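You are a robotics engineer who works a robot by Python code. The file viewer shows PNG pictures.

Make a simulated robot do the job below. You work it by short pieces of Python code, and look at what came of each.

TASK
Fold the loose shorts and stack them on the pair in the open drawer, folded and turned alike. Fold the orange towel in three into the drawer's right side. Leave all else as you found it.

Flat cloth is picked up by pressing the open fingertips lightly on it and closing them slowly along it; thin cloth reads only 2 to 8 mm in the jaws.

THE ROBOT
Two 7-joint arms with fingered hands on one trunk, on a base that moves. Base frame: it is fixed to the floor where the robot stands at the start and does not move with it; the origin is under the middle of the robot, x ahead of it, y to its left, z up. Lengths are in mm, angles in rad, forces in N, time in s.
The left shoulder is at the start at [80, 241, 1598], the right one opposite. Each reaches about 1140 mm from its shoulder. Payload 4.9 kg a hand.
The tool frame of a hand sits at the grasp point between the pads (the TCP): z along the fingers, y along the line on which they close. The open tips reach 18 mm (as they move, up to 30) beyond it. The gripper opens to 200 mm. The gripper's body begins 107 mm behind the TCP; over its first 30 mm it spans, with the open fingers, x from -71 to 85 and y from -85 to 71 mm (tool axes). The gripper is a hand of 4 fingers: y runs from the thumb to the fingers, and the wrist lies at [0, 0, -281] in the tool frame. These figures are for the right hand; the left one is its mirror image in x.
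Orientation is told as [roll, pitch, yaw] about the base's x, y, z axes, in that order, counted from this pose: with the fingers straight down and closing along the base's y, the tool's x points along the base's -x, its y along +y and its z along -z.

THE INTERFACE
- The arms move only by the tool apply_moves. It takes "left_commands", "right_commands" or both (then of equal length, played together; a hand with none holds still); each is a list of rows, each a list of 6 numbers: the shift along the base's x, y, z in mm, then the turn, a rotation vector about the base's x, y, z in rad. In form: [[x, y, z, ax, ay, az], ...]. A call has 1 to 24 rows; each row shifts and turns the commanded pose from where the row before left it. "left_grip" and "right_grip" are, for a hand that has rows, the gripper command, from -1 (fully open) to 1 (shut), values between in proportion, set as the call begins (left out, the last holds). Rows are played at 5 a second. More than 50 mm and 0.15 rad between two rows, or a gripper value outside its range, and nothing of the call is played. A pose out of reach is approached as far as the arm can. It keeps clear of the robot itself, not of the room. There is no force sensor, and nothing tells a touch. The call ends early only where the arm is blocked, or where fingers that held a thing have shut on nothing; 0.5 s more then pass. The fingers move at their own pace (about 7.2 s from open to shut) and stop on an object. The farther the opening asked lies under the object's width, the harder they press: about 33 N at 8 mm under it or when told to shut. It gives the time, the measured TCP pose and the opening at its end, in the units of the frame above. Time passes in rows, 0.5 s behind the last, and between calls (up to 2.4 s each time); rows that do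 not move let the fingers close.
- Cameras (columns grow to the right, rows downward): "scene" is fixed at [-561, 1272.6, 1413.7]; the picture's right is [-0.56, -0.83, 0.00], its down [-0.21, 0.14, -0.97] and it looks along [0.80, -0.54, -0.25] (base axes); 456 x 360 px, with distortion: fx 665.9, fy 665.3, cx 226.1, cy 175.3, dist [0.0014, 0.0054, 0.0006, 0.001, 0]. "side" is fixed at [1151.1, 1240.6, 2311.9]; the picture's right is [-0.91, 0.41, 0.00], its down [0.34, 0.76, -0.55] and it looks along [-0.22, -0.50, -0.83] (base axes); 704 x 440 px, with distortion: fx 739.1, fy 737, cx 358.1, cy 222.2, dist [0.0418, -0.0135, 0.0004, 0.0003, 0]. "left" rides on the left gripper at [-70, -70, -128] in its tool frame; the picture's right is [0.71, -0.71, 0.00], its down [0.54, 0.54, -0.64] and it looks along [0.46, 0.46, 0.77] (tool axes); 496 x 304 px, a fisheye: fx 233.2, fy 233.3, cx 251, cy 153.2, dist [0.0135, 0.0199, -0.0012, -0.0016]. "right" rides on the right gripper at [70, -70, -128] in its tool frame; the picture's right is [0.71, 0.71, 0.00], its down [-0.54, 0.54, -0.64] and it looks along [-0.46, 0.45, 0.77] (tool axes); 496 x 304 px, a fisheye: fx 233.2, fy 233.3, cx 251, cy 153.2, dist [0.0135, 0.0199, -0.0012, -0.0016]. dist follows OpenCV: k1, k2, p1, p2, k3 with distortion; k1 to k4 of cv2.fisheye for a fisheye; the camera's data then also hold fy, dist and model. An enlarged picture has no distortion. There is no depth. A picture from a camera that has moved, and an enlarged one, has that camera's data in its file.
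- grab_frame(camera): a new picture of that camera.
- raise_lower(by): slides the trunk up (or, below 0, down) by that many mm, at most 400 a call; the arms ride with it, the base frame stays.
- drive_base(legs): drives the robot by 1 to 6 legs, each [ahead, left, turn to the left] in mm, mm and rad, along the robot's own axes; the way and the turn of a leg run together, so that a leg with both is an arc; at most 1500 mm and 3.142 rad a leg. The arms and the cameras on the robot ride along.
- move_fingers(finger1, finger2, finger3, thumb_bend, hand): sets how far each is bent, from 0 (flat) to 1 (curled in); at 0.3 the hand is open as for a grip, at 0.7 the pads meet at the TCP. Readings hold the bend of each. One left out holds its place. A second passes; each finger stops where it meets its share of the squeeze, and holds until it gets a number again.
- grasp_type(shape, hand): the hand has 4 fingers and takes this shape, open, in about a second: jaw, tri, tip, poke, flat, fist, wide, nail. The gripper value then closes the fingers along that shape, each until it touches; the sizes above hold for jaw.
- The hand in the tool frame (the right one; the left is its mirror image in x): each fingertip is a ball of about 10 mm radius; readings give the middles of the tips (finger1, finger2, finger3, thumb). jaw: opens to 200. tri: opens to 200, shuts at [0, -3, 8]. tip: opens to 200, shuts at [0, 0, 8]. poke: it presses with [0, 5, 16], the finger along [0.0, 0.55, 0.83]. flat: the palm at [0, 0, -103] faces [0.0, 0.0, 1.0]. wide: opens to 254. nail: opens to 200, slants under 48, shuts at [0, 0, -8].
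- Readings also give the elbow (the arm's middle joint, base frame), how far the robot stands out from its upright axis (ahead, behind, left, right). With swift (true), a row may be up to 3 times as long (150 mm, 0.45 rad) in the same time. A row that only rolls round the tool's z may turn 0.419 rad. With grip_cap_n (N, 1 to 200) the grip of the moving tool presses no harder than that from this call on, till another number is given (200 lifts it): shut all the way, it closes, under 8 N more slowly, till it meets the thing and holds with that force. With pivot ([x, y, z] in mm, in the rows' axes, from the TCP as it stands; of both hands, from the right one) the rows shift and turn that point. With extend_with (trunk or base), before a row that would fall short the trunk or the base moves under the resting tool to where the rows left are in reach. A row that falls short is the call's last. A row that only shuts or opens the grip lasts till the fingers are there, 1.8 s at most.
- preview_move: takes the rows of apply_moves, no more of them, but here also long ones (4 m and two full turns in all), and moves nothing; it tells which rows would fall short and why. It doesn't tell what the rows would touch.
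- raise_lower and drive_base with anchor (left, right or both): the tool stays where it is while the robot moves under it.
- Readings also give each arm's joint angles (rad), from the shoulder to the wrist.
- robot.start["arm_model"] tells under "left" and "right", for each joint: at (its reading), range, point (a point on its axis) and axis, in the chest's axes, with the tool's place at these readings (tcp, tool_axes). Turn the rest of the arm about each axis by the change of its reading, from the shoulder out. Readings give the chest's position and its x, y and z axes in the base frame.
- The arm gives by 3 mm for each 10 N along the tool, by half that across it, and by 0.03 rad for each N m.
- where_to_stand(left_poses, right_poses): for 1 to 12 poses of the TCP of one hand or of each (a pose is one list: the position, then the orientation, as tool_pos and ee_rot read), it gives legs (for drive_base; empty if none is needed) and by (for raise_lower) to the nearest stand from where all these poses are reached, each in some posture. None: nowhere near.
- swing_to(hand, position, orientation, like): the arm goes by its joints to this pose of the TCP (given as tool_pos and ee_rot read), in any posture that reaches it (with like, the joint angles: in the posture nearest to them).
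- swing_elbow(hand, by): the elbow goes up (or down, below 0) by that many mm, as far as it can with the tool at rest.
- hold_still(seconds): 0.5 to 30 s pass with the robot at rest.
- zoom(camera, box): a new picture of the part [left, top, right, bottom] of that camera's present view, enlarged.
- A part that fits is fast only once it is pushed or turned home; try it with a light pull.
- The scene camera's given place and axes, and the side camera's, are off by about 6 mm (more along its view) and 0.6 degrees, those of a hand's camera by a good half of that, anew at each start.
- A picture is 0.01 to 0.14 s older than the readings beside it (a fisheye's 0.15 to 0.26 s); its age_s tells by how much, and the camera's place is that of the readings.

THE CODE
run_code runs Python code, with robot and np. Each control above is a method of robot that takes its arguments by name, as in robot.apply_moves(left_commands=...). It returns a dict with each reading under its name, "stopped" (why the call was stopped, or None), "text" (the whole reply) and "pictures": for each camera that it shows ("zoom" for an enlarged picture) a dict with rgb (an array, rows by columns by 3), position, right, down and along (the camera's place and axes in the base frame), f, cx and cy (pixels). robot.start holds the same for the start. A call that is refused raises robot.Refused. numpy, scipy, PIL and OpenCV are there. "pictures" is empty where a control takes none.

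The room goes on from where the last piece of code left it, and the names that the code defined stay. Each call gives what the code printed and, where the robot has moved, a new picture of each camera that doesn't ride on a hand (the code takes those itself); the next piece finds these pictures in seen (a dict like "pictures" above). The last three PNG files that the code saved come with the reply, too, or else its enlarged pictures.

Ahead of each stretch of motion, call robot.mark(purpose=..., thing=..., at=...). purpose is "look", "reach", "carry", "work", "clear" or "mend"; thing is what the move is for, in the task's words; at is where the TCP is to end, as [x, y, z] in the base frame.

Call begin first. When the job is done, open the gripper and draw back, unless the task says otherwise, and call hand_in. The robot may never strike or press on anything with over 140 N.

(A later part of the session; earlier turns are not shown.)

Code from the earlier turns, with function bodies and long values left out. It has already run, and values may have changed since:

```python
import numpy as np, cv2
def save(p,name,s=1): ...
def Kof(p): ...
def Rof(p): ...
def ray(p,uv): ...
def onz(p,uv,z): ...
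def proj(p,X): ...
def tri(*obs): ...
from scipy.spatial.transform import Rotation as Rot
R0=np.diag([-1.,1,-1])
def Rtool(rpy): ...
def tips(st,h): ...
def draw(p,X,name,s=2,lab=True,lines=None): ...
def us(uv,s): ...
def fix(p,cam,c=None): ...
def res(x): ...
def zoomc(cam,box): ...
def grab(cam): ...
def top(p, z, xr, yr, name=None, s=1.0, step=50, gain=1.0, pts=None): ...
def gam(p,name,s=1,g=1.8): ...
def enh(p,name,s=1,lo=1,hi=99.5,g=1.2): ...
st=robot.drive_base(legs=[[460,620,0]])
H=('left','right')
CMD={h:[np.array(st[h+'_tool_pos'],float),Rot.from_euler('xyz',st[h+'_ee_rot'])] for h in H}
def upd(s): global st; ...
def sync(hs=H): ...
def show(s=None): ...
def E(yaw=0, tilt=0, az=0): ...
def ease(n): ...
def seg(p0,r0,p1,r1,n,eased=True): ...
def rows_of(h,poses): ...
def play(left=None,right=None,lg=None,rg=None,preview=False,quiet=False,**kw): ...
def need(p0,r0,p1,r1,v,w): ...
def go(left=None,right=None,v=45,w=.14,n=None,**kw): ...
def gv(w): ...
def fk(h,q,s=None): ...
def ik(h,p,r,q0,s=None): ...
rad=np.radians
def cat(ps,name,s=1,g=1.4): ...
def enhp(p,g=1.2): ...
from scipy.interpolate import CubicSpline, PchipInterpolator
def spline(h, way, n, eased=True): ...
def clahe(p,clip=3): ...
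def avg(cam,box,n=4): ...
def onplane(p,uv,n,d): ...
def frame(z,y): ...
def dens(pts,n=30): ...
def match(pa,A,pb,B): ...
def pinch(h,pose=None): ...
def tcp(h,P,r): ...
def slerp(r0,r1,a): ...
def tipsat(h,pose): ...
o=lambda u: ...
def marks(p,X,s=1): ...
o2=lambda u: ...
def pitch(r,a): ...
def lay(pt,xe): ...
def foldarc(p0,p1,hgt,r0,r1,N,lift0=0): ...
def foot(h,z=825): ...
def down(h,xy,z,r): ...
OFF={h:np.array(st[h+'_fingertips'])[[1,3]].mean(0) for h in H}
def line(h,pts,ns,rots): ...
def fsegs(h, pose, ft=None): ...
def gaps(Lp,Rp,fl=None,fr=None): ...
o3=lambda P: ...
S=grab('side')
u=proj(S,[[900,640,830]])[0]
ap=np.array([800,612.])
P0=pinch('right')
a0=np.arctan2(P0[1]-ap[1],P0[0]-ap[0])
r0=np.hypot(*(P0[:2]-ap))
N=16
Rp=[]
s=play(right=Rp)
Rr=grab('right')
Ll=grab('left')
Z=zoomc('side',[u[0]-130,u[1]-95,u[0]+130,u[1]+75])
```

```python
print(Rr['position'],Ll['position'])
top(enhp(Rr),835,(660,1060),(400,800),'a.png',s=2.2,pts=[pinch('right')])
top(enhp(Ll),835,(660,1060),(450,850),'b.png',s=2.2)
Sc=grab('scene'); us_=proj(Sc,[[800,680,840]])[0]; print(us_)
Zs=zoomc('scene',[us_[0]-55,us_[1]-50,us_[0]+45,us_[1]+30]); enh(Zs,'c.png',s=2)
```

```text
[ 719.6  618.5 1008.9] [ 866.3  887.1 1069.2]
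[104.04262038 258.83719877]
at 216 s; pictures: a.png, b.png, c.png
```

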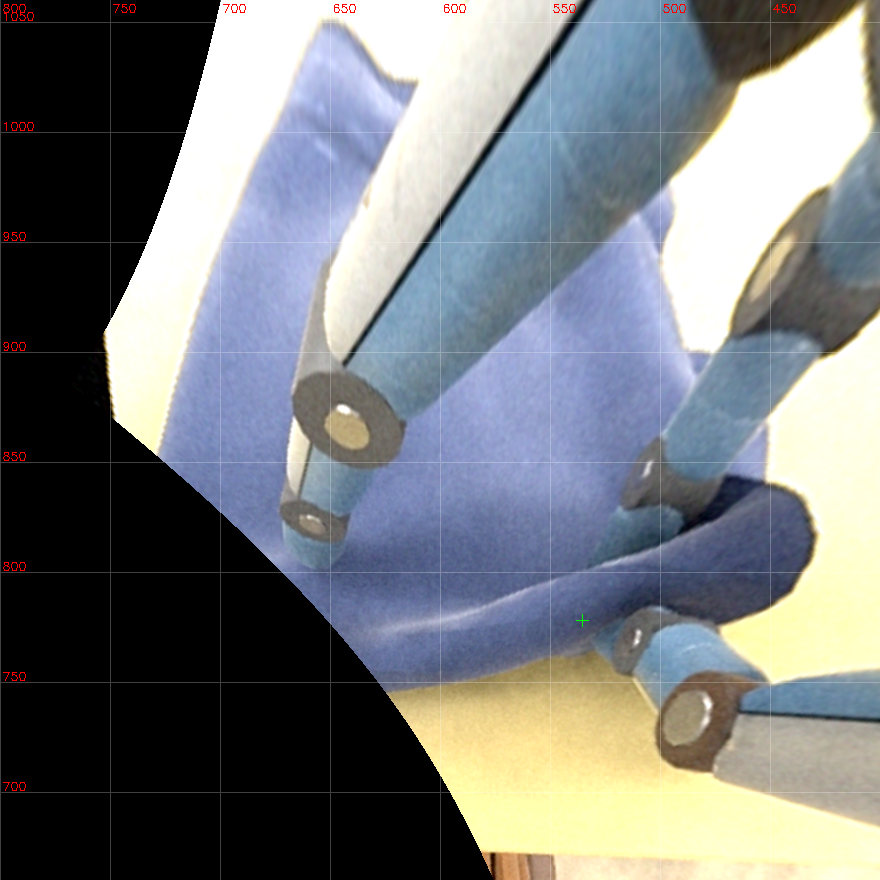

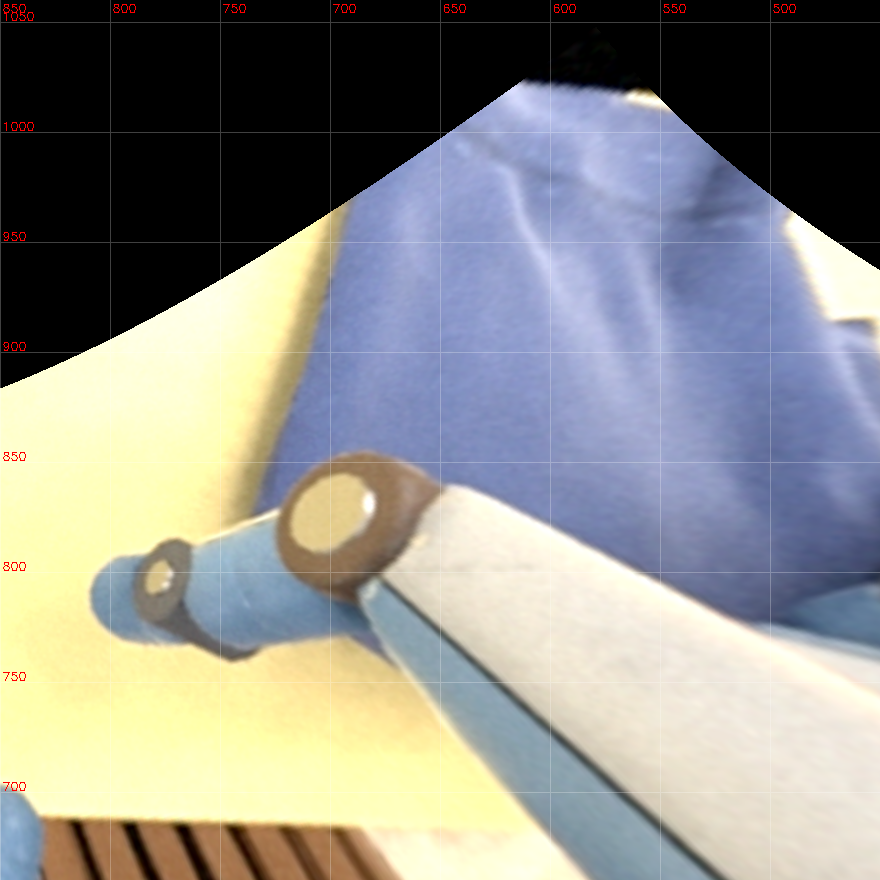

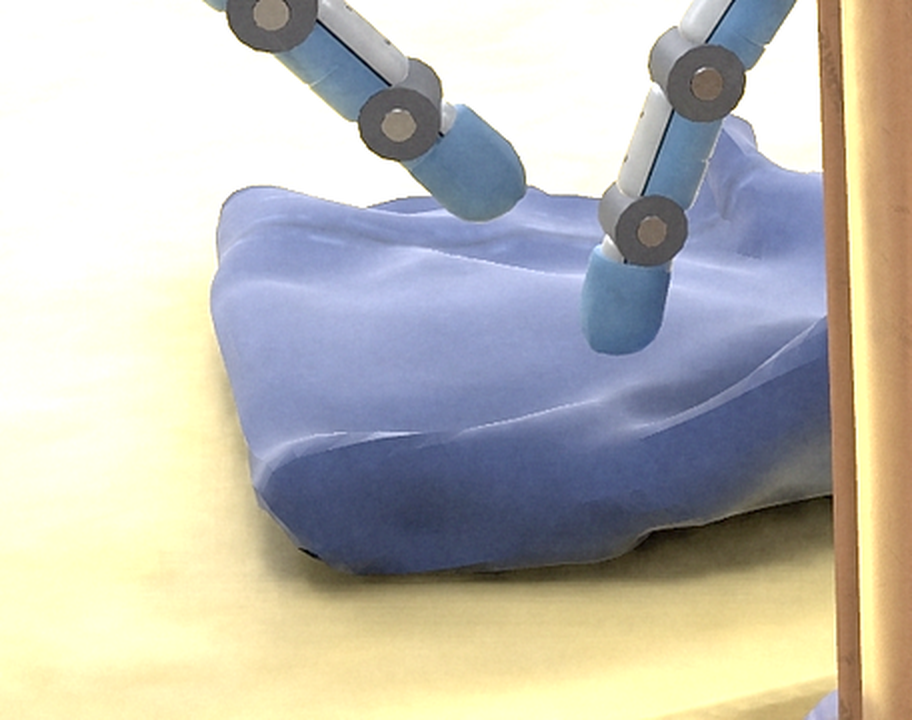

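```python
def campos(h,pose):
    return pose[0]+pose[1].as_matrix()@R0@np.array([70 if h=='right' else -70,-70,-128.])
def axisp(pose): return np.array([pose[0]+pose[1].as_matrix()@R0@np.array([0,0,-z]) for z in range(105,290,15)])
def gaps2(Lp,Rp,fl=None,fr=None):
    n=max(len(Lp),len(Rp)); Lp=list(Lp)+[Lp[-1]]*(n-len(Lp)); Rp=list(Rp)+[Rp[-1]]*(n-len(Rp)); out=[]
    for l,r in zip(Lp,Rp):
        a,b=fsegs('left',l,fl),fsegs('right',r,fr); cl,cr=campos('left',l),campos('right',r); al,ar=axisp(l),axisp(r)
        d=lambda A,B: np.linalg.norm(np.atleast_2d(A)[:,None]-np.atleast_2d(B)[None],axis=2).min()
        out.append((round(d(a,b)),round(min(d(cl,b),d(cr,a))),round(min(d(cl,ar),d(cr,al))),round(d(al,ar))))
    return out
rL2=E(rad(61),rad(5.5),rad(-29))
cL=np.array([797,704.])
Lp=spline('left',[((790,760,905),rL2),((796,712,884),rL2),((*cL,858),rL2)],7)+[(np.array([*cL,846]),rL2),(np.array([*cL,840.3]),rL2)]
print([p.round() for p,r in Lp]); print(gaps2(Lp,[tuple(CMD['right'])]))
play(left=Lp,preview=True)
print(tipsat('left',Lp[-1]).round())
draw(enhp(Z),tipsat('left',Lp[-1]),'a.png',s=1.5)
```

```text
[array([785., 837., 931.]), array([786., 809., 923.]), array([788., 781., 913.]), array([791., 754., 903.]), array([794., 723., 892.]), array([797., 707., 874.]), array([797., 704., 858.]), array([797., 704., 846.]), array([797., 704., 840.])]
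[(109, 110, 230, 305), (92, 95, 203, 277), (81, 81, 177, 250), (71, 69, 152, 223), (56, 60, 126, 193), (48, 66, 114, 177), (45, 76, 111, 174), (44, 85, 111, 175), (44, 89, 111, 175)]
every row is in reach
left fingertips at the last pose, as now bent (base frame): [[867.0, 829.0, 850.0], [767.0, 720.0, 828.0], [726.0, 576.0, 852.0], [830.0, 685.0, 835.0]]
[[866. 831. 850.]
 [766. 720. 829.]
 [724. 577. 853.]
 [829. 687. 835.]]
at 216 s; pictures: scene, side, a.png
```

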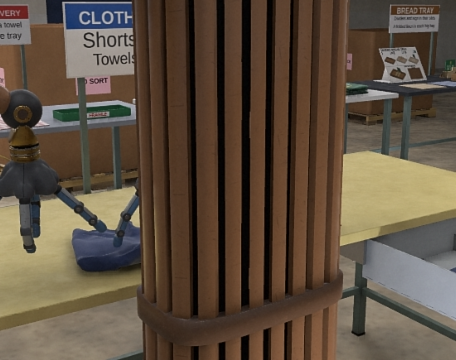

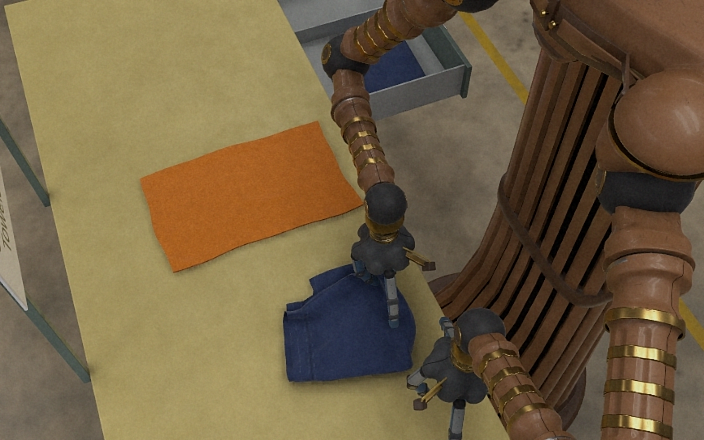

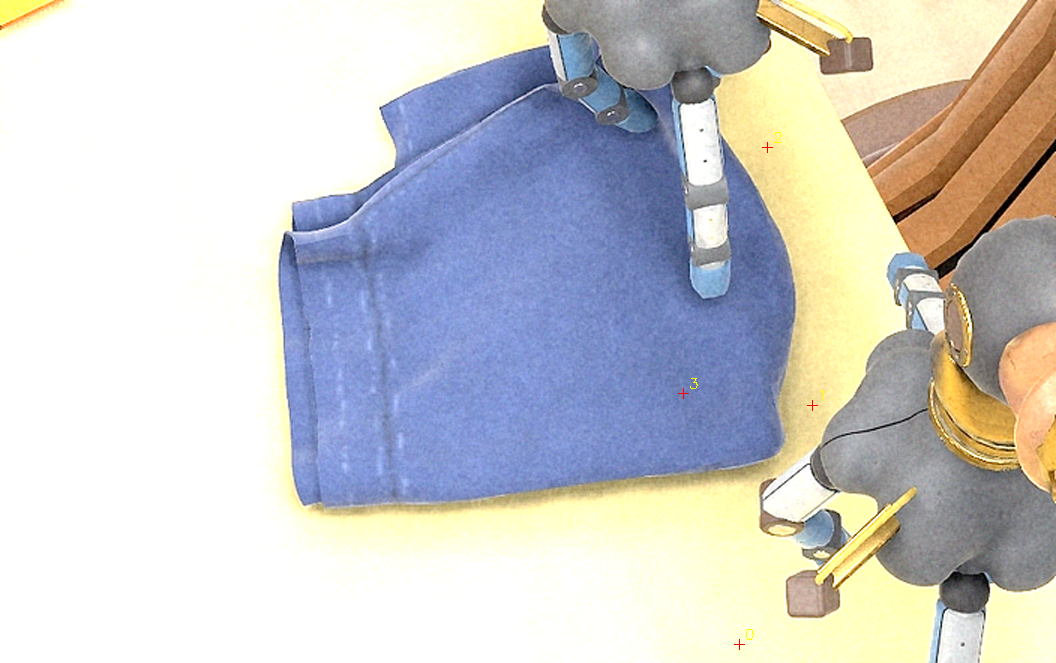

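```python
robot.mark(purpose='reach',thing='the left end of the fold of the shorts',at=[797,704,840])
s=play(left=Lp)
print(tips(st,'left').round())
Rr=grab('right'); Ll=grab('left')
Z=zoomc('side',[u[0]-110,u[1]-95,u[0]+150,u[1]+75])
cat([enhp(Rr),enhp(Ll)],'a.png',s=2,g=1.0); enh(Z,'b.png',s=1.5)
Zs=zoomc('scene',[us_[0]-55,us_[1]-50,us_[0]+45,us_[1]+30]); enh(Zs,'c.png',s=2)
```

```text
t 217.9 stopped None base [456.8, 614.4, 0.001] trunk [-515.0, 325.0]
  left [797.9, 701.6, 842.1] [-0.098, 0.002, 1.063] w 53.7 cmd [797.  704.  840.3] elb [867.0, 1081.0, 1293.0] q [0.675, 1.169, -2.456, 2.21, 0.564, -1.206, -1.717]
  right [773.1, 533.6, 882.2] [-0.002, -0.003, -1.782] w 0.0 cmd [775.8 536.  881.8] elb [674.0, 132.0, 1142.0] q [1.164, 0.719, -2.332, 2.274, 0.501, -1.714, 1.595]
[[867. 828. 852.]
 [768. 719. 831.]
 [725. 575. 855.]
 [830. 684. 837.]]
at 219 s; pictures: scene, side, a.png, b.png, c.png
```

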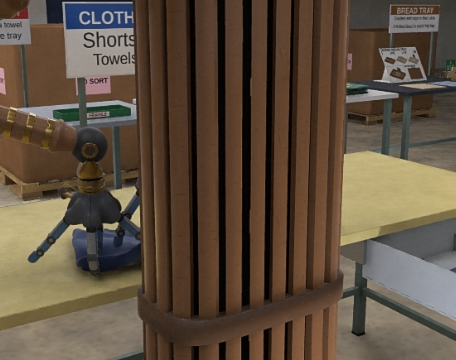

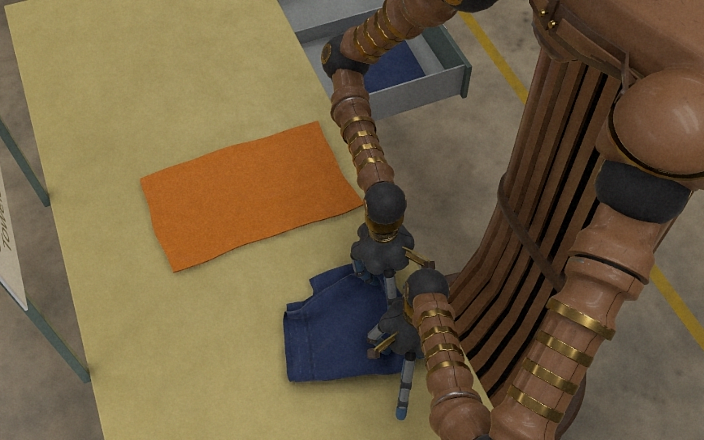

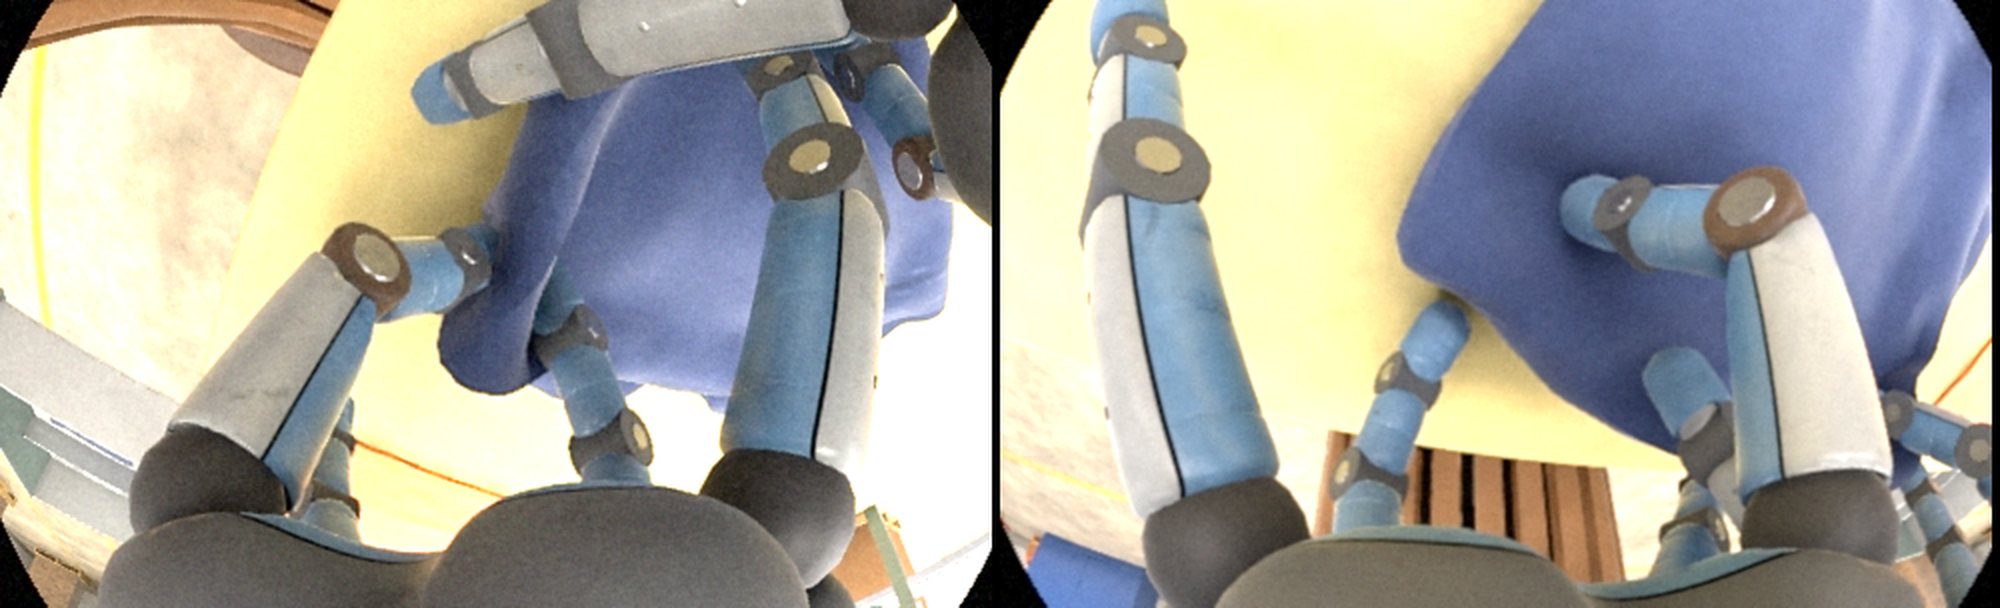

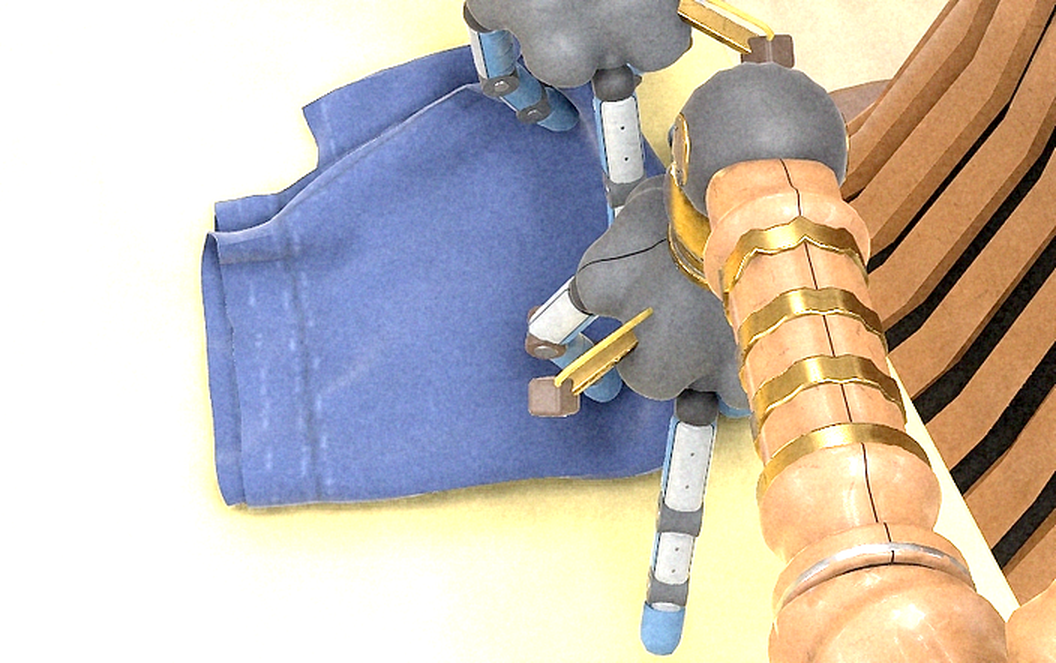

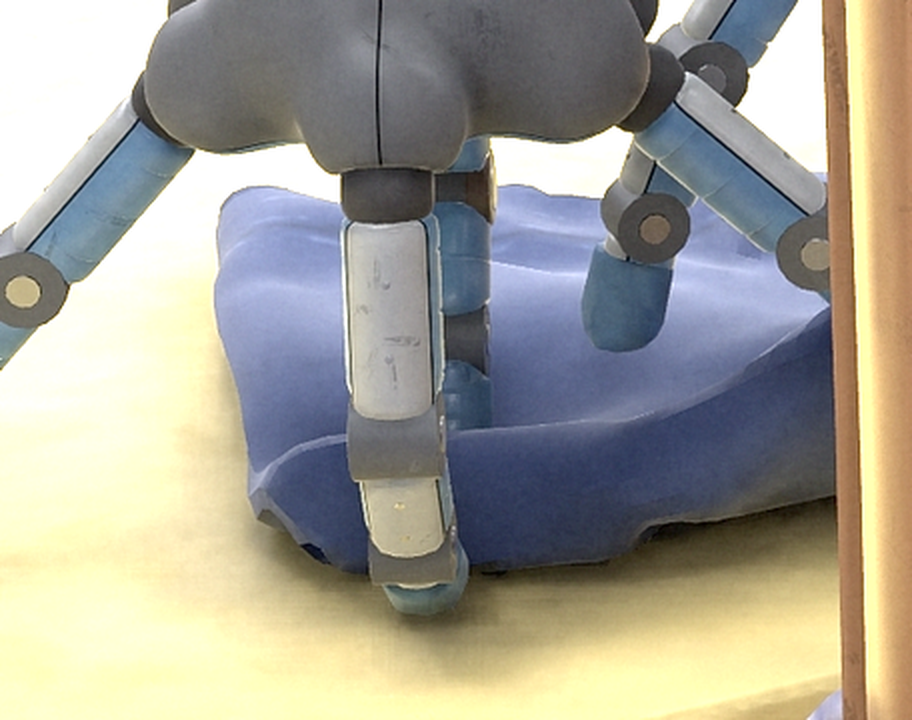

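```python
p,r=CMD['left']
s=play(left=[(p+np.array([0,0,-.4]),r)]*10,lg=1)
print(st['left_fingertips'], [ (k,st[k]) for k in st if 'bend' in k])
Rr=grab('right'); Ll=grab('left')
cat([enhp(Rr),enhp(Ll)],'a.png',s=2,g=1.0)
Zs=zoomc('scene',[us_[0]-55,us_[1]-50,us_[0]+45,us_[1]+30]); enh(Zs,'c.png',s=2)
```

```text
t 224.3 stopped None base [456.8, 614.4, 0.001] trunk [-515.0, 325.0]
  left [798.6, 701.6, 840.5] [-0.099, 0.003, 1.063] w 19.0 cmd [797.  704.  839.9] elb [867.0, 1082.0, 1292.0] q [0.675, 1.169, -2.457, 2.206, 0.56, -1.204, -1.717]
  right [773.2, 533.7, 882.2] [-0.002, -0.003, -1.782] w 0.0 cmd [775.8 536.  881.8] elb [674.0, 132.0, 1142.0] q [1.164, 0.719, -2.332, 2.274, 0.501, -1.714, 1.595]
[[-115.6, 0.0, 5.5], [1.5, -2.6, 3.9], [117.0, 0.1, 6.0], [0.0, -26.1, 5.6]] [('left_bend', [0.26, 0.74, 0.25, 0.62]), ('right_bend', [0.26, 0.68, 0.26, 0.7])]
at 225 s; pictures: scene, side, a.png, c.png
```

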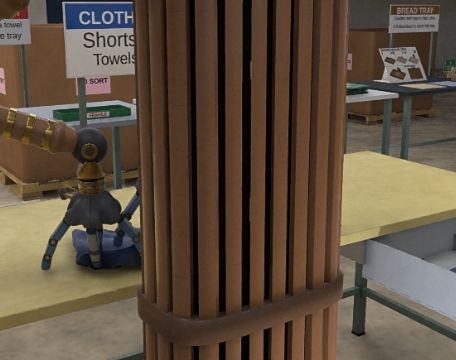

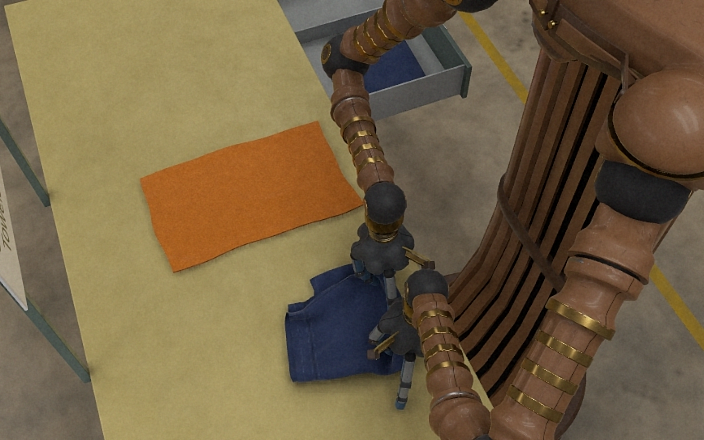

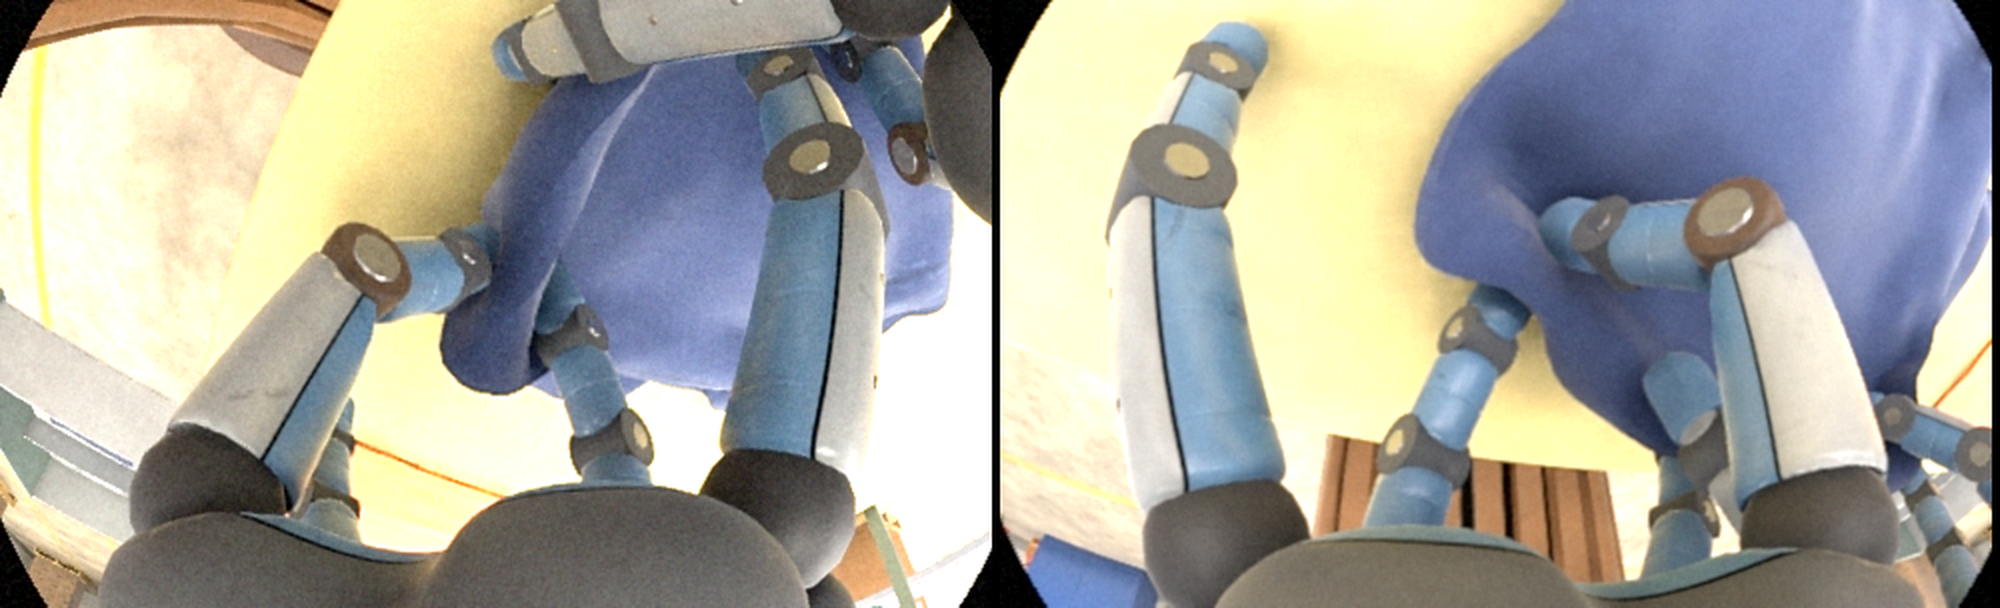

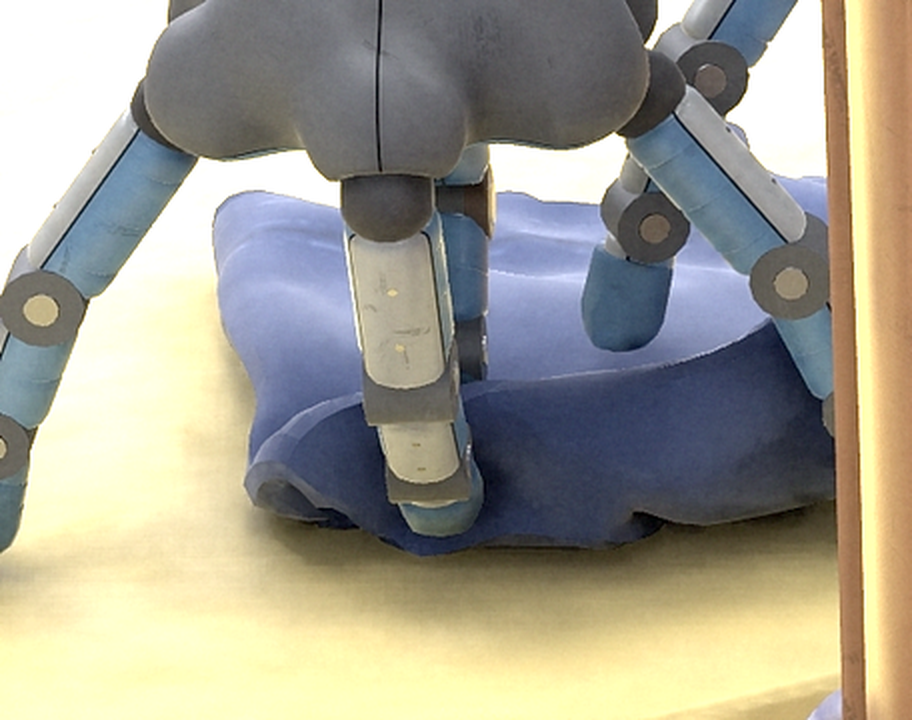

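```python
for h in H: OFF[h]=np.array(st[h+'_fingertips'])[[1,3]].mean(0)
print(OFF,pinch('left'),pinch('right'),np.linalg.norm(pinch('left')-pinch('right')))
def pair(c,D,ang=rad(-3.5)):
    e=np.array([-np.sin(ang),np.cos(ang),0]); c=np.array(c,float); return c+e*D/2,c-e*D/2
rLc=E(rad(70)); rRc=E(rad(-102))
a1,b1=pair((803,613,915),178,rad(-8)); a2,b2=pair((860,614,1030),182); a3,b3=pair((900,614,1125),184)
N=14
def pspline(h,way,n,t=None):
    P=np.array([pinch(h)]+[np.array(w[0],float) for w in way]); Rs=[CMD[h][1]]+[w[1] for w in way]
    from scipy.spatial.transform import Slerp
    d=np.array(t,float) if t is not None else np.r_[0,np.cumsum(np.linalg.norm(np.diff(P,axis=0),axis=1))]
    f=PchipInterpolator(d,P); g=Slerp(d,Rot.concatenate(Rs))
    return [tcp(h,f(a),g(a)) for a in np.minimum(ease(n)*d[-1],d[-1])]
tt=[0,80,205,310]
Lp=pspline('left',[(a1,E(rad(64))),(a2,rLc),(a3,rLc)],N,tt); Rp=pspline('right',[(b1,E(rad(-104))),(b2,rRc),(b3,rRc)],N,tt)
print(gaps2(Lp,Rp)); print([round(np.linalg.norm(pinch('left',l)-pinch('right',r))) for l,r in zip(Lp,Rp)])
play(left=Lp,right=Rp,preview=True)
```

```text
{'left': array([  0.75, -14.35,   4.75]), 'right': array([3.5, 3.1, 8.8])} [809.52759    696.19832792 836.54725461] [779.55278079 538.796418   873.00697014] 164.3263864748979
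[(34, 85, 114, 177), (43, 80, 118, 182), (47, 75, 121, 186), (48, 71, 121, 187), (49, 68, 122, 188), (51, 68, 121, 189), (51, 68, 121, 189), (51, 70, 121, 190), (51, 71, 121, 190), (51, 71, 121, 191), (52, 71, 121, 191), (52, 71, 122, 192), (51, 72, 122, 192), (51, 72, 122, 192)]
[166, 171, 176, 178, 179, 180, 181, 181, 182, 182, 183, 183, 184, 184]
every row is in reach
left fingertips at the last pose, as now bent (base frame): [[933.0, 819.0, 1123.0], [896.0, 708.0, 1125.0], [854.0, 601.0, 1123.0], [918.0, 702.0, 1124.0]]
right fingertips at the last pose, as now bent (base frame): [[912.0, 632.0, 1128.0], [902.0, 522.0, 1125.0], [864.0, 406.0, 1129.0], [881.0, 520.0, 1126.0]]
at 228 s; pictures: scene, side
```

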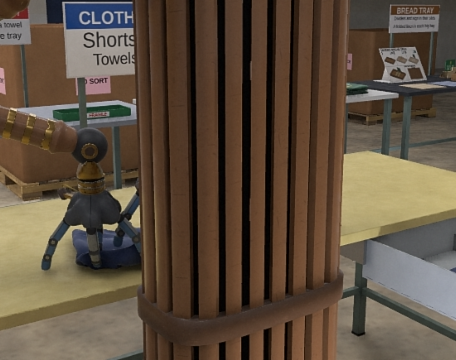

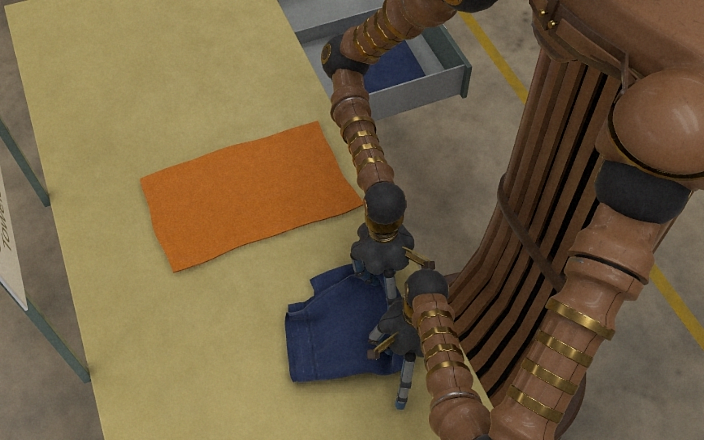

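```python
a1,b1=pair((803,615,915),171,rad(-8)); a2,b2=pair((860,614,1030),175); a3,b3=pair((900,614,1125),176)
Lp=pspline('left',[(a1,E(rad(64))),(a2,rLc),(a3,rLc)],N,tt); Rp=pspline('right',[(b1,E(rad(-104))),(b2,rRc),(b3,rRc)],N,tt)
print(gaps2(Lp,Rp))
robot.mark(purpose='carry',thing='the folded shorts',at=list(Rp[-1][0].round()))
s=play(left=Lp,right=Rp)
print(st['left_fingertips'],st['right_fingertips'])
Rr=grab('right'); Ll=grab('left')
cat([enhp(Rr),enhp(Ll)],'a.png',s=2,g=1.0)
u=proj(S,[[900,614,1000]])[0]
Z=zoomc('side',[u[0]-130,u[1]-85,u[0]+130,u[1]+85]); enh(Z,'b.png',s=1.5)
us_=proj(Sc,[[900,614,990]])[0]
Zs=zoomc('scene',[us_[0]-65,us_[1]-80,us_[0]+65,us_[1]+75]); enh(Zs,'c.png',s=1.5)
```

```text
[(33, 85, 112, 176), (39, 78, 114, 178), (44, 71, 115, 179), (47, 66, 115, 180), (48, 64, 115, 181), (49, 63, 115, 182), (50, 64, 115, 182), (50, 65, 114, 183), (50, 66, 114, 183), (50, 66, 114, 183), (51, 66, 114, 184), (51, 66, 114, 184), (50, 67, 115, 184), (50, 67, 115, 184)]
t 231.1 stopped None base [456.8, 614.4, 0.001] trunk [-515.0, 325.0]
  left [892.4, 704.7, 1129.6] [0.004, 0.0, 1.216] w 18.9 cmd [ 892.1  707.4 1129.8] elb [903.0, 1114.0, 1475.0] q [0.714, 1.539, -1.803, 2.405, 1.375, -1.44, -1.787]
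  right [888.2, 522.4, 1133.8] [0.0, -0.002, -1.785] w 0.0 cmd [ 890.9  523.4 1133.8] elb [885.0, 110.0, 1379.0] q [0.74, 1.314, -1.688, 2.414, 1.309, -1.688, 1.887]
[[-115.6, 0.0, 5.5], [-0.2, -2.8, 4.1], [114.9, -0.2, 6.2], [0.0, -26.1, 5.6]] [[115.3, -0.2, 6.2], [10.5, 13.0, 9.1], [-114.7, -0.6, 5.8], [0.3, -5.4, 6.6]]
at 232 s; pictures: scene, side, a.png, b.png, c.png
```

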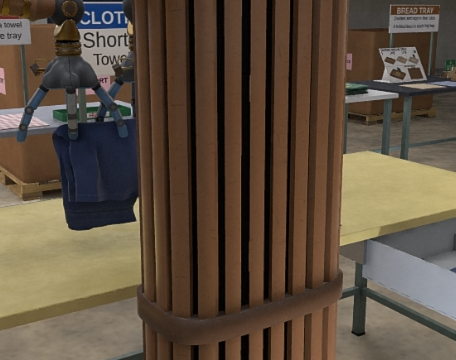

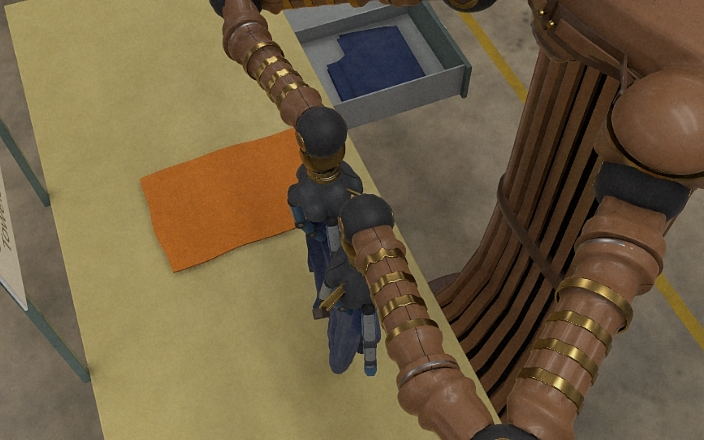

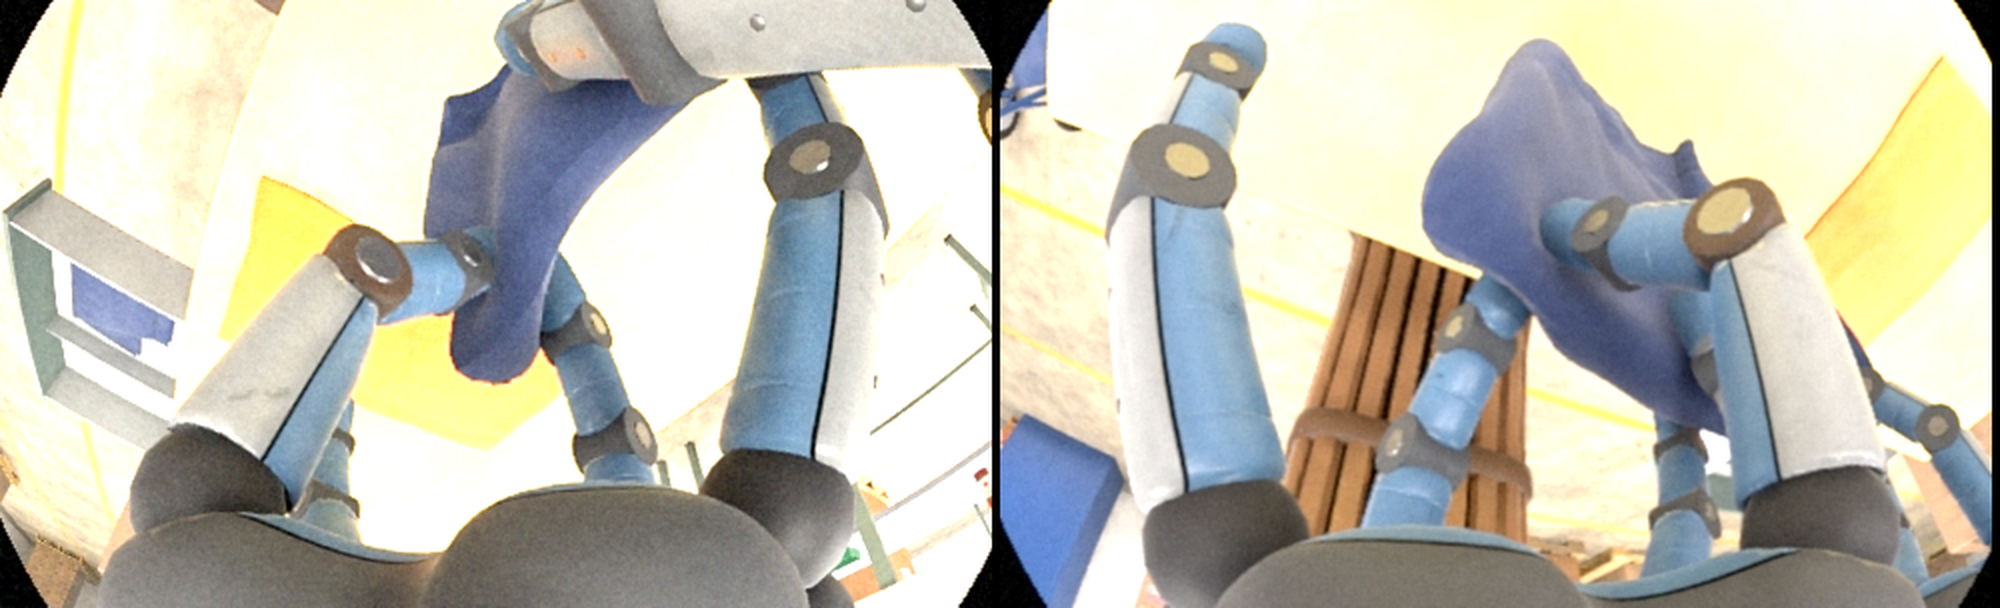

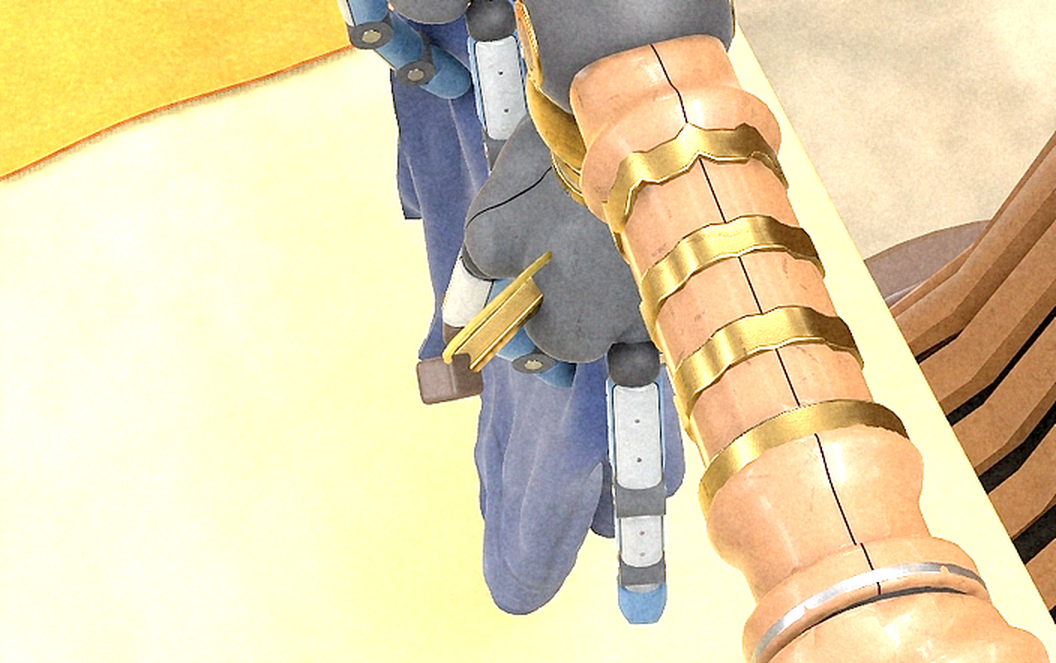

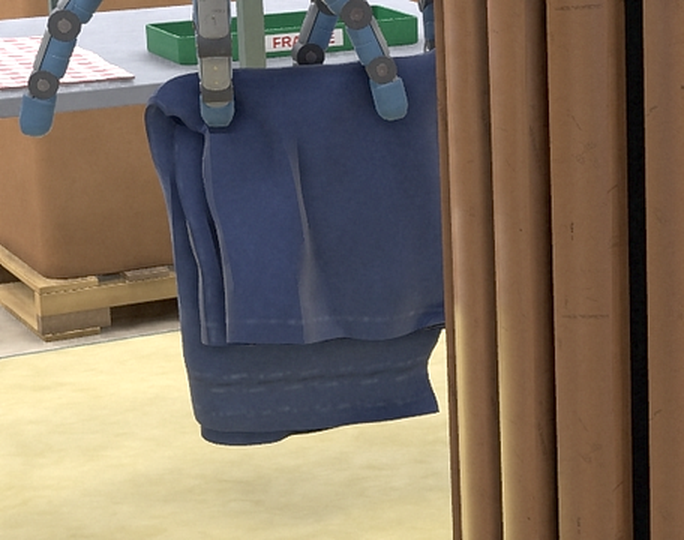

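```python
def onx(p,uv,x):
    d=ray(p,uv); o=np.array(p['position'],float); r=o+d*((x-o[0])/d[:,0])[:,None]; return r.round()
print('hem',onx(Zs,us([[202,344],[228,343],[330,343],[443,328]],1.5),878))
print('waist',onx(Zs,us([[205,440],[280,440],[438,412]],1.5),905))
print('ridge',onx(Zs,us([[150,105],[185,72],[300,62],[435,52]],1.5),895))
for h in H: print(h,tips(st,h).round())
S=grab('side')
pts=[[0,0,0],[-300,0,0],[-400,-260,0],[-100,-560,0],[-100,-260,0],[-300,-460,0],[-100,-900,0],[-400,-620,0]]
draw(S,pts,'a.png',s=1.6)
Sc=grab('scene'); print(proj(Sc,pts).round())
print(robot.start['pictures'].keys())
cat([robot.start['pictures']['scene'],robot.start['pictures']['side']],'b.png',s=1.5)
cat([Rr,Ll],'c.png',s=2,g=0.9)
```

```text
hem [[878. 728. 967.]
 [878. 710. 965.]
 [878. 636. 953.]
 [878. 548. 949.]]
waist [[905. 720. 890.]
 [905. 665. 880.]
 [905. 541. 877.]]
ridge [[ 895.  748. 1130.]
 [ 895.  722. 1149.]
 [ 895.  641. 1148.]
 [ 895.  539. 1146.]]
left [[ 933.  813. 1124.]
 [ 895.  704. 1125.]
 [ 853.  597. 1123.]
 [ 917.  696. 1124.]]
right [[ 913.  635. 1127.]
 [ 903.  530. 1125.]
 [ 863.  410. 1128.]
 [ 883.  524. 1127.]]
[[553. 659.]
 [710. 790.]
 [828. 755.]
 [712. 574.]
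 [657. 634.]
 [798. 658.]
 [764. 519.]
 [882. 656.]]
dict_keys(['scene', 'right', 'left', 'side'])
at 233 s; pictures: a.png, b.png, c.png
```

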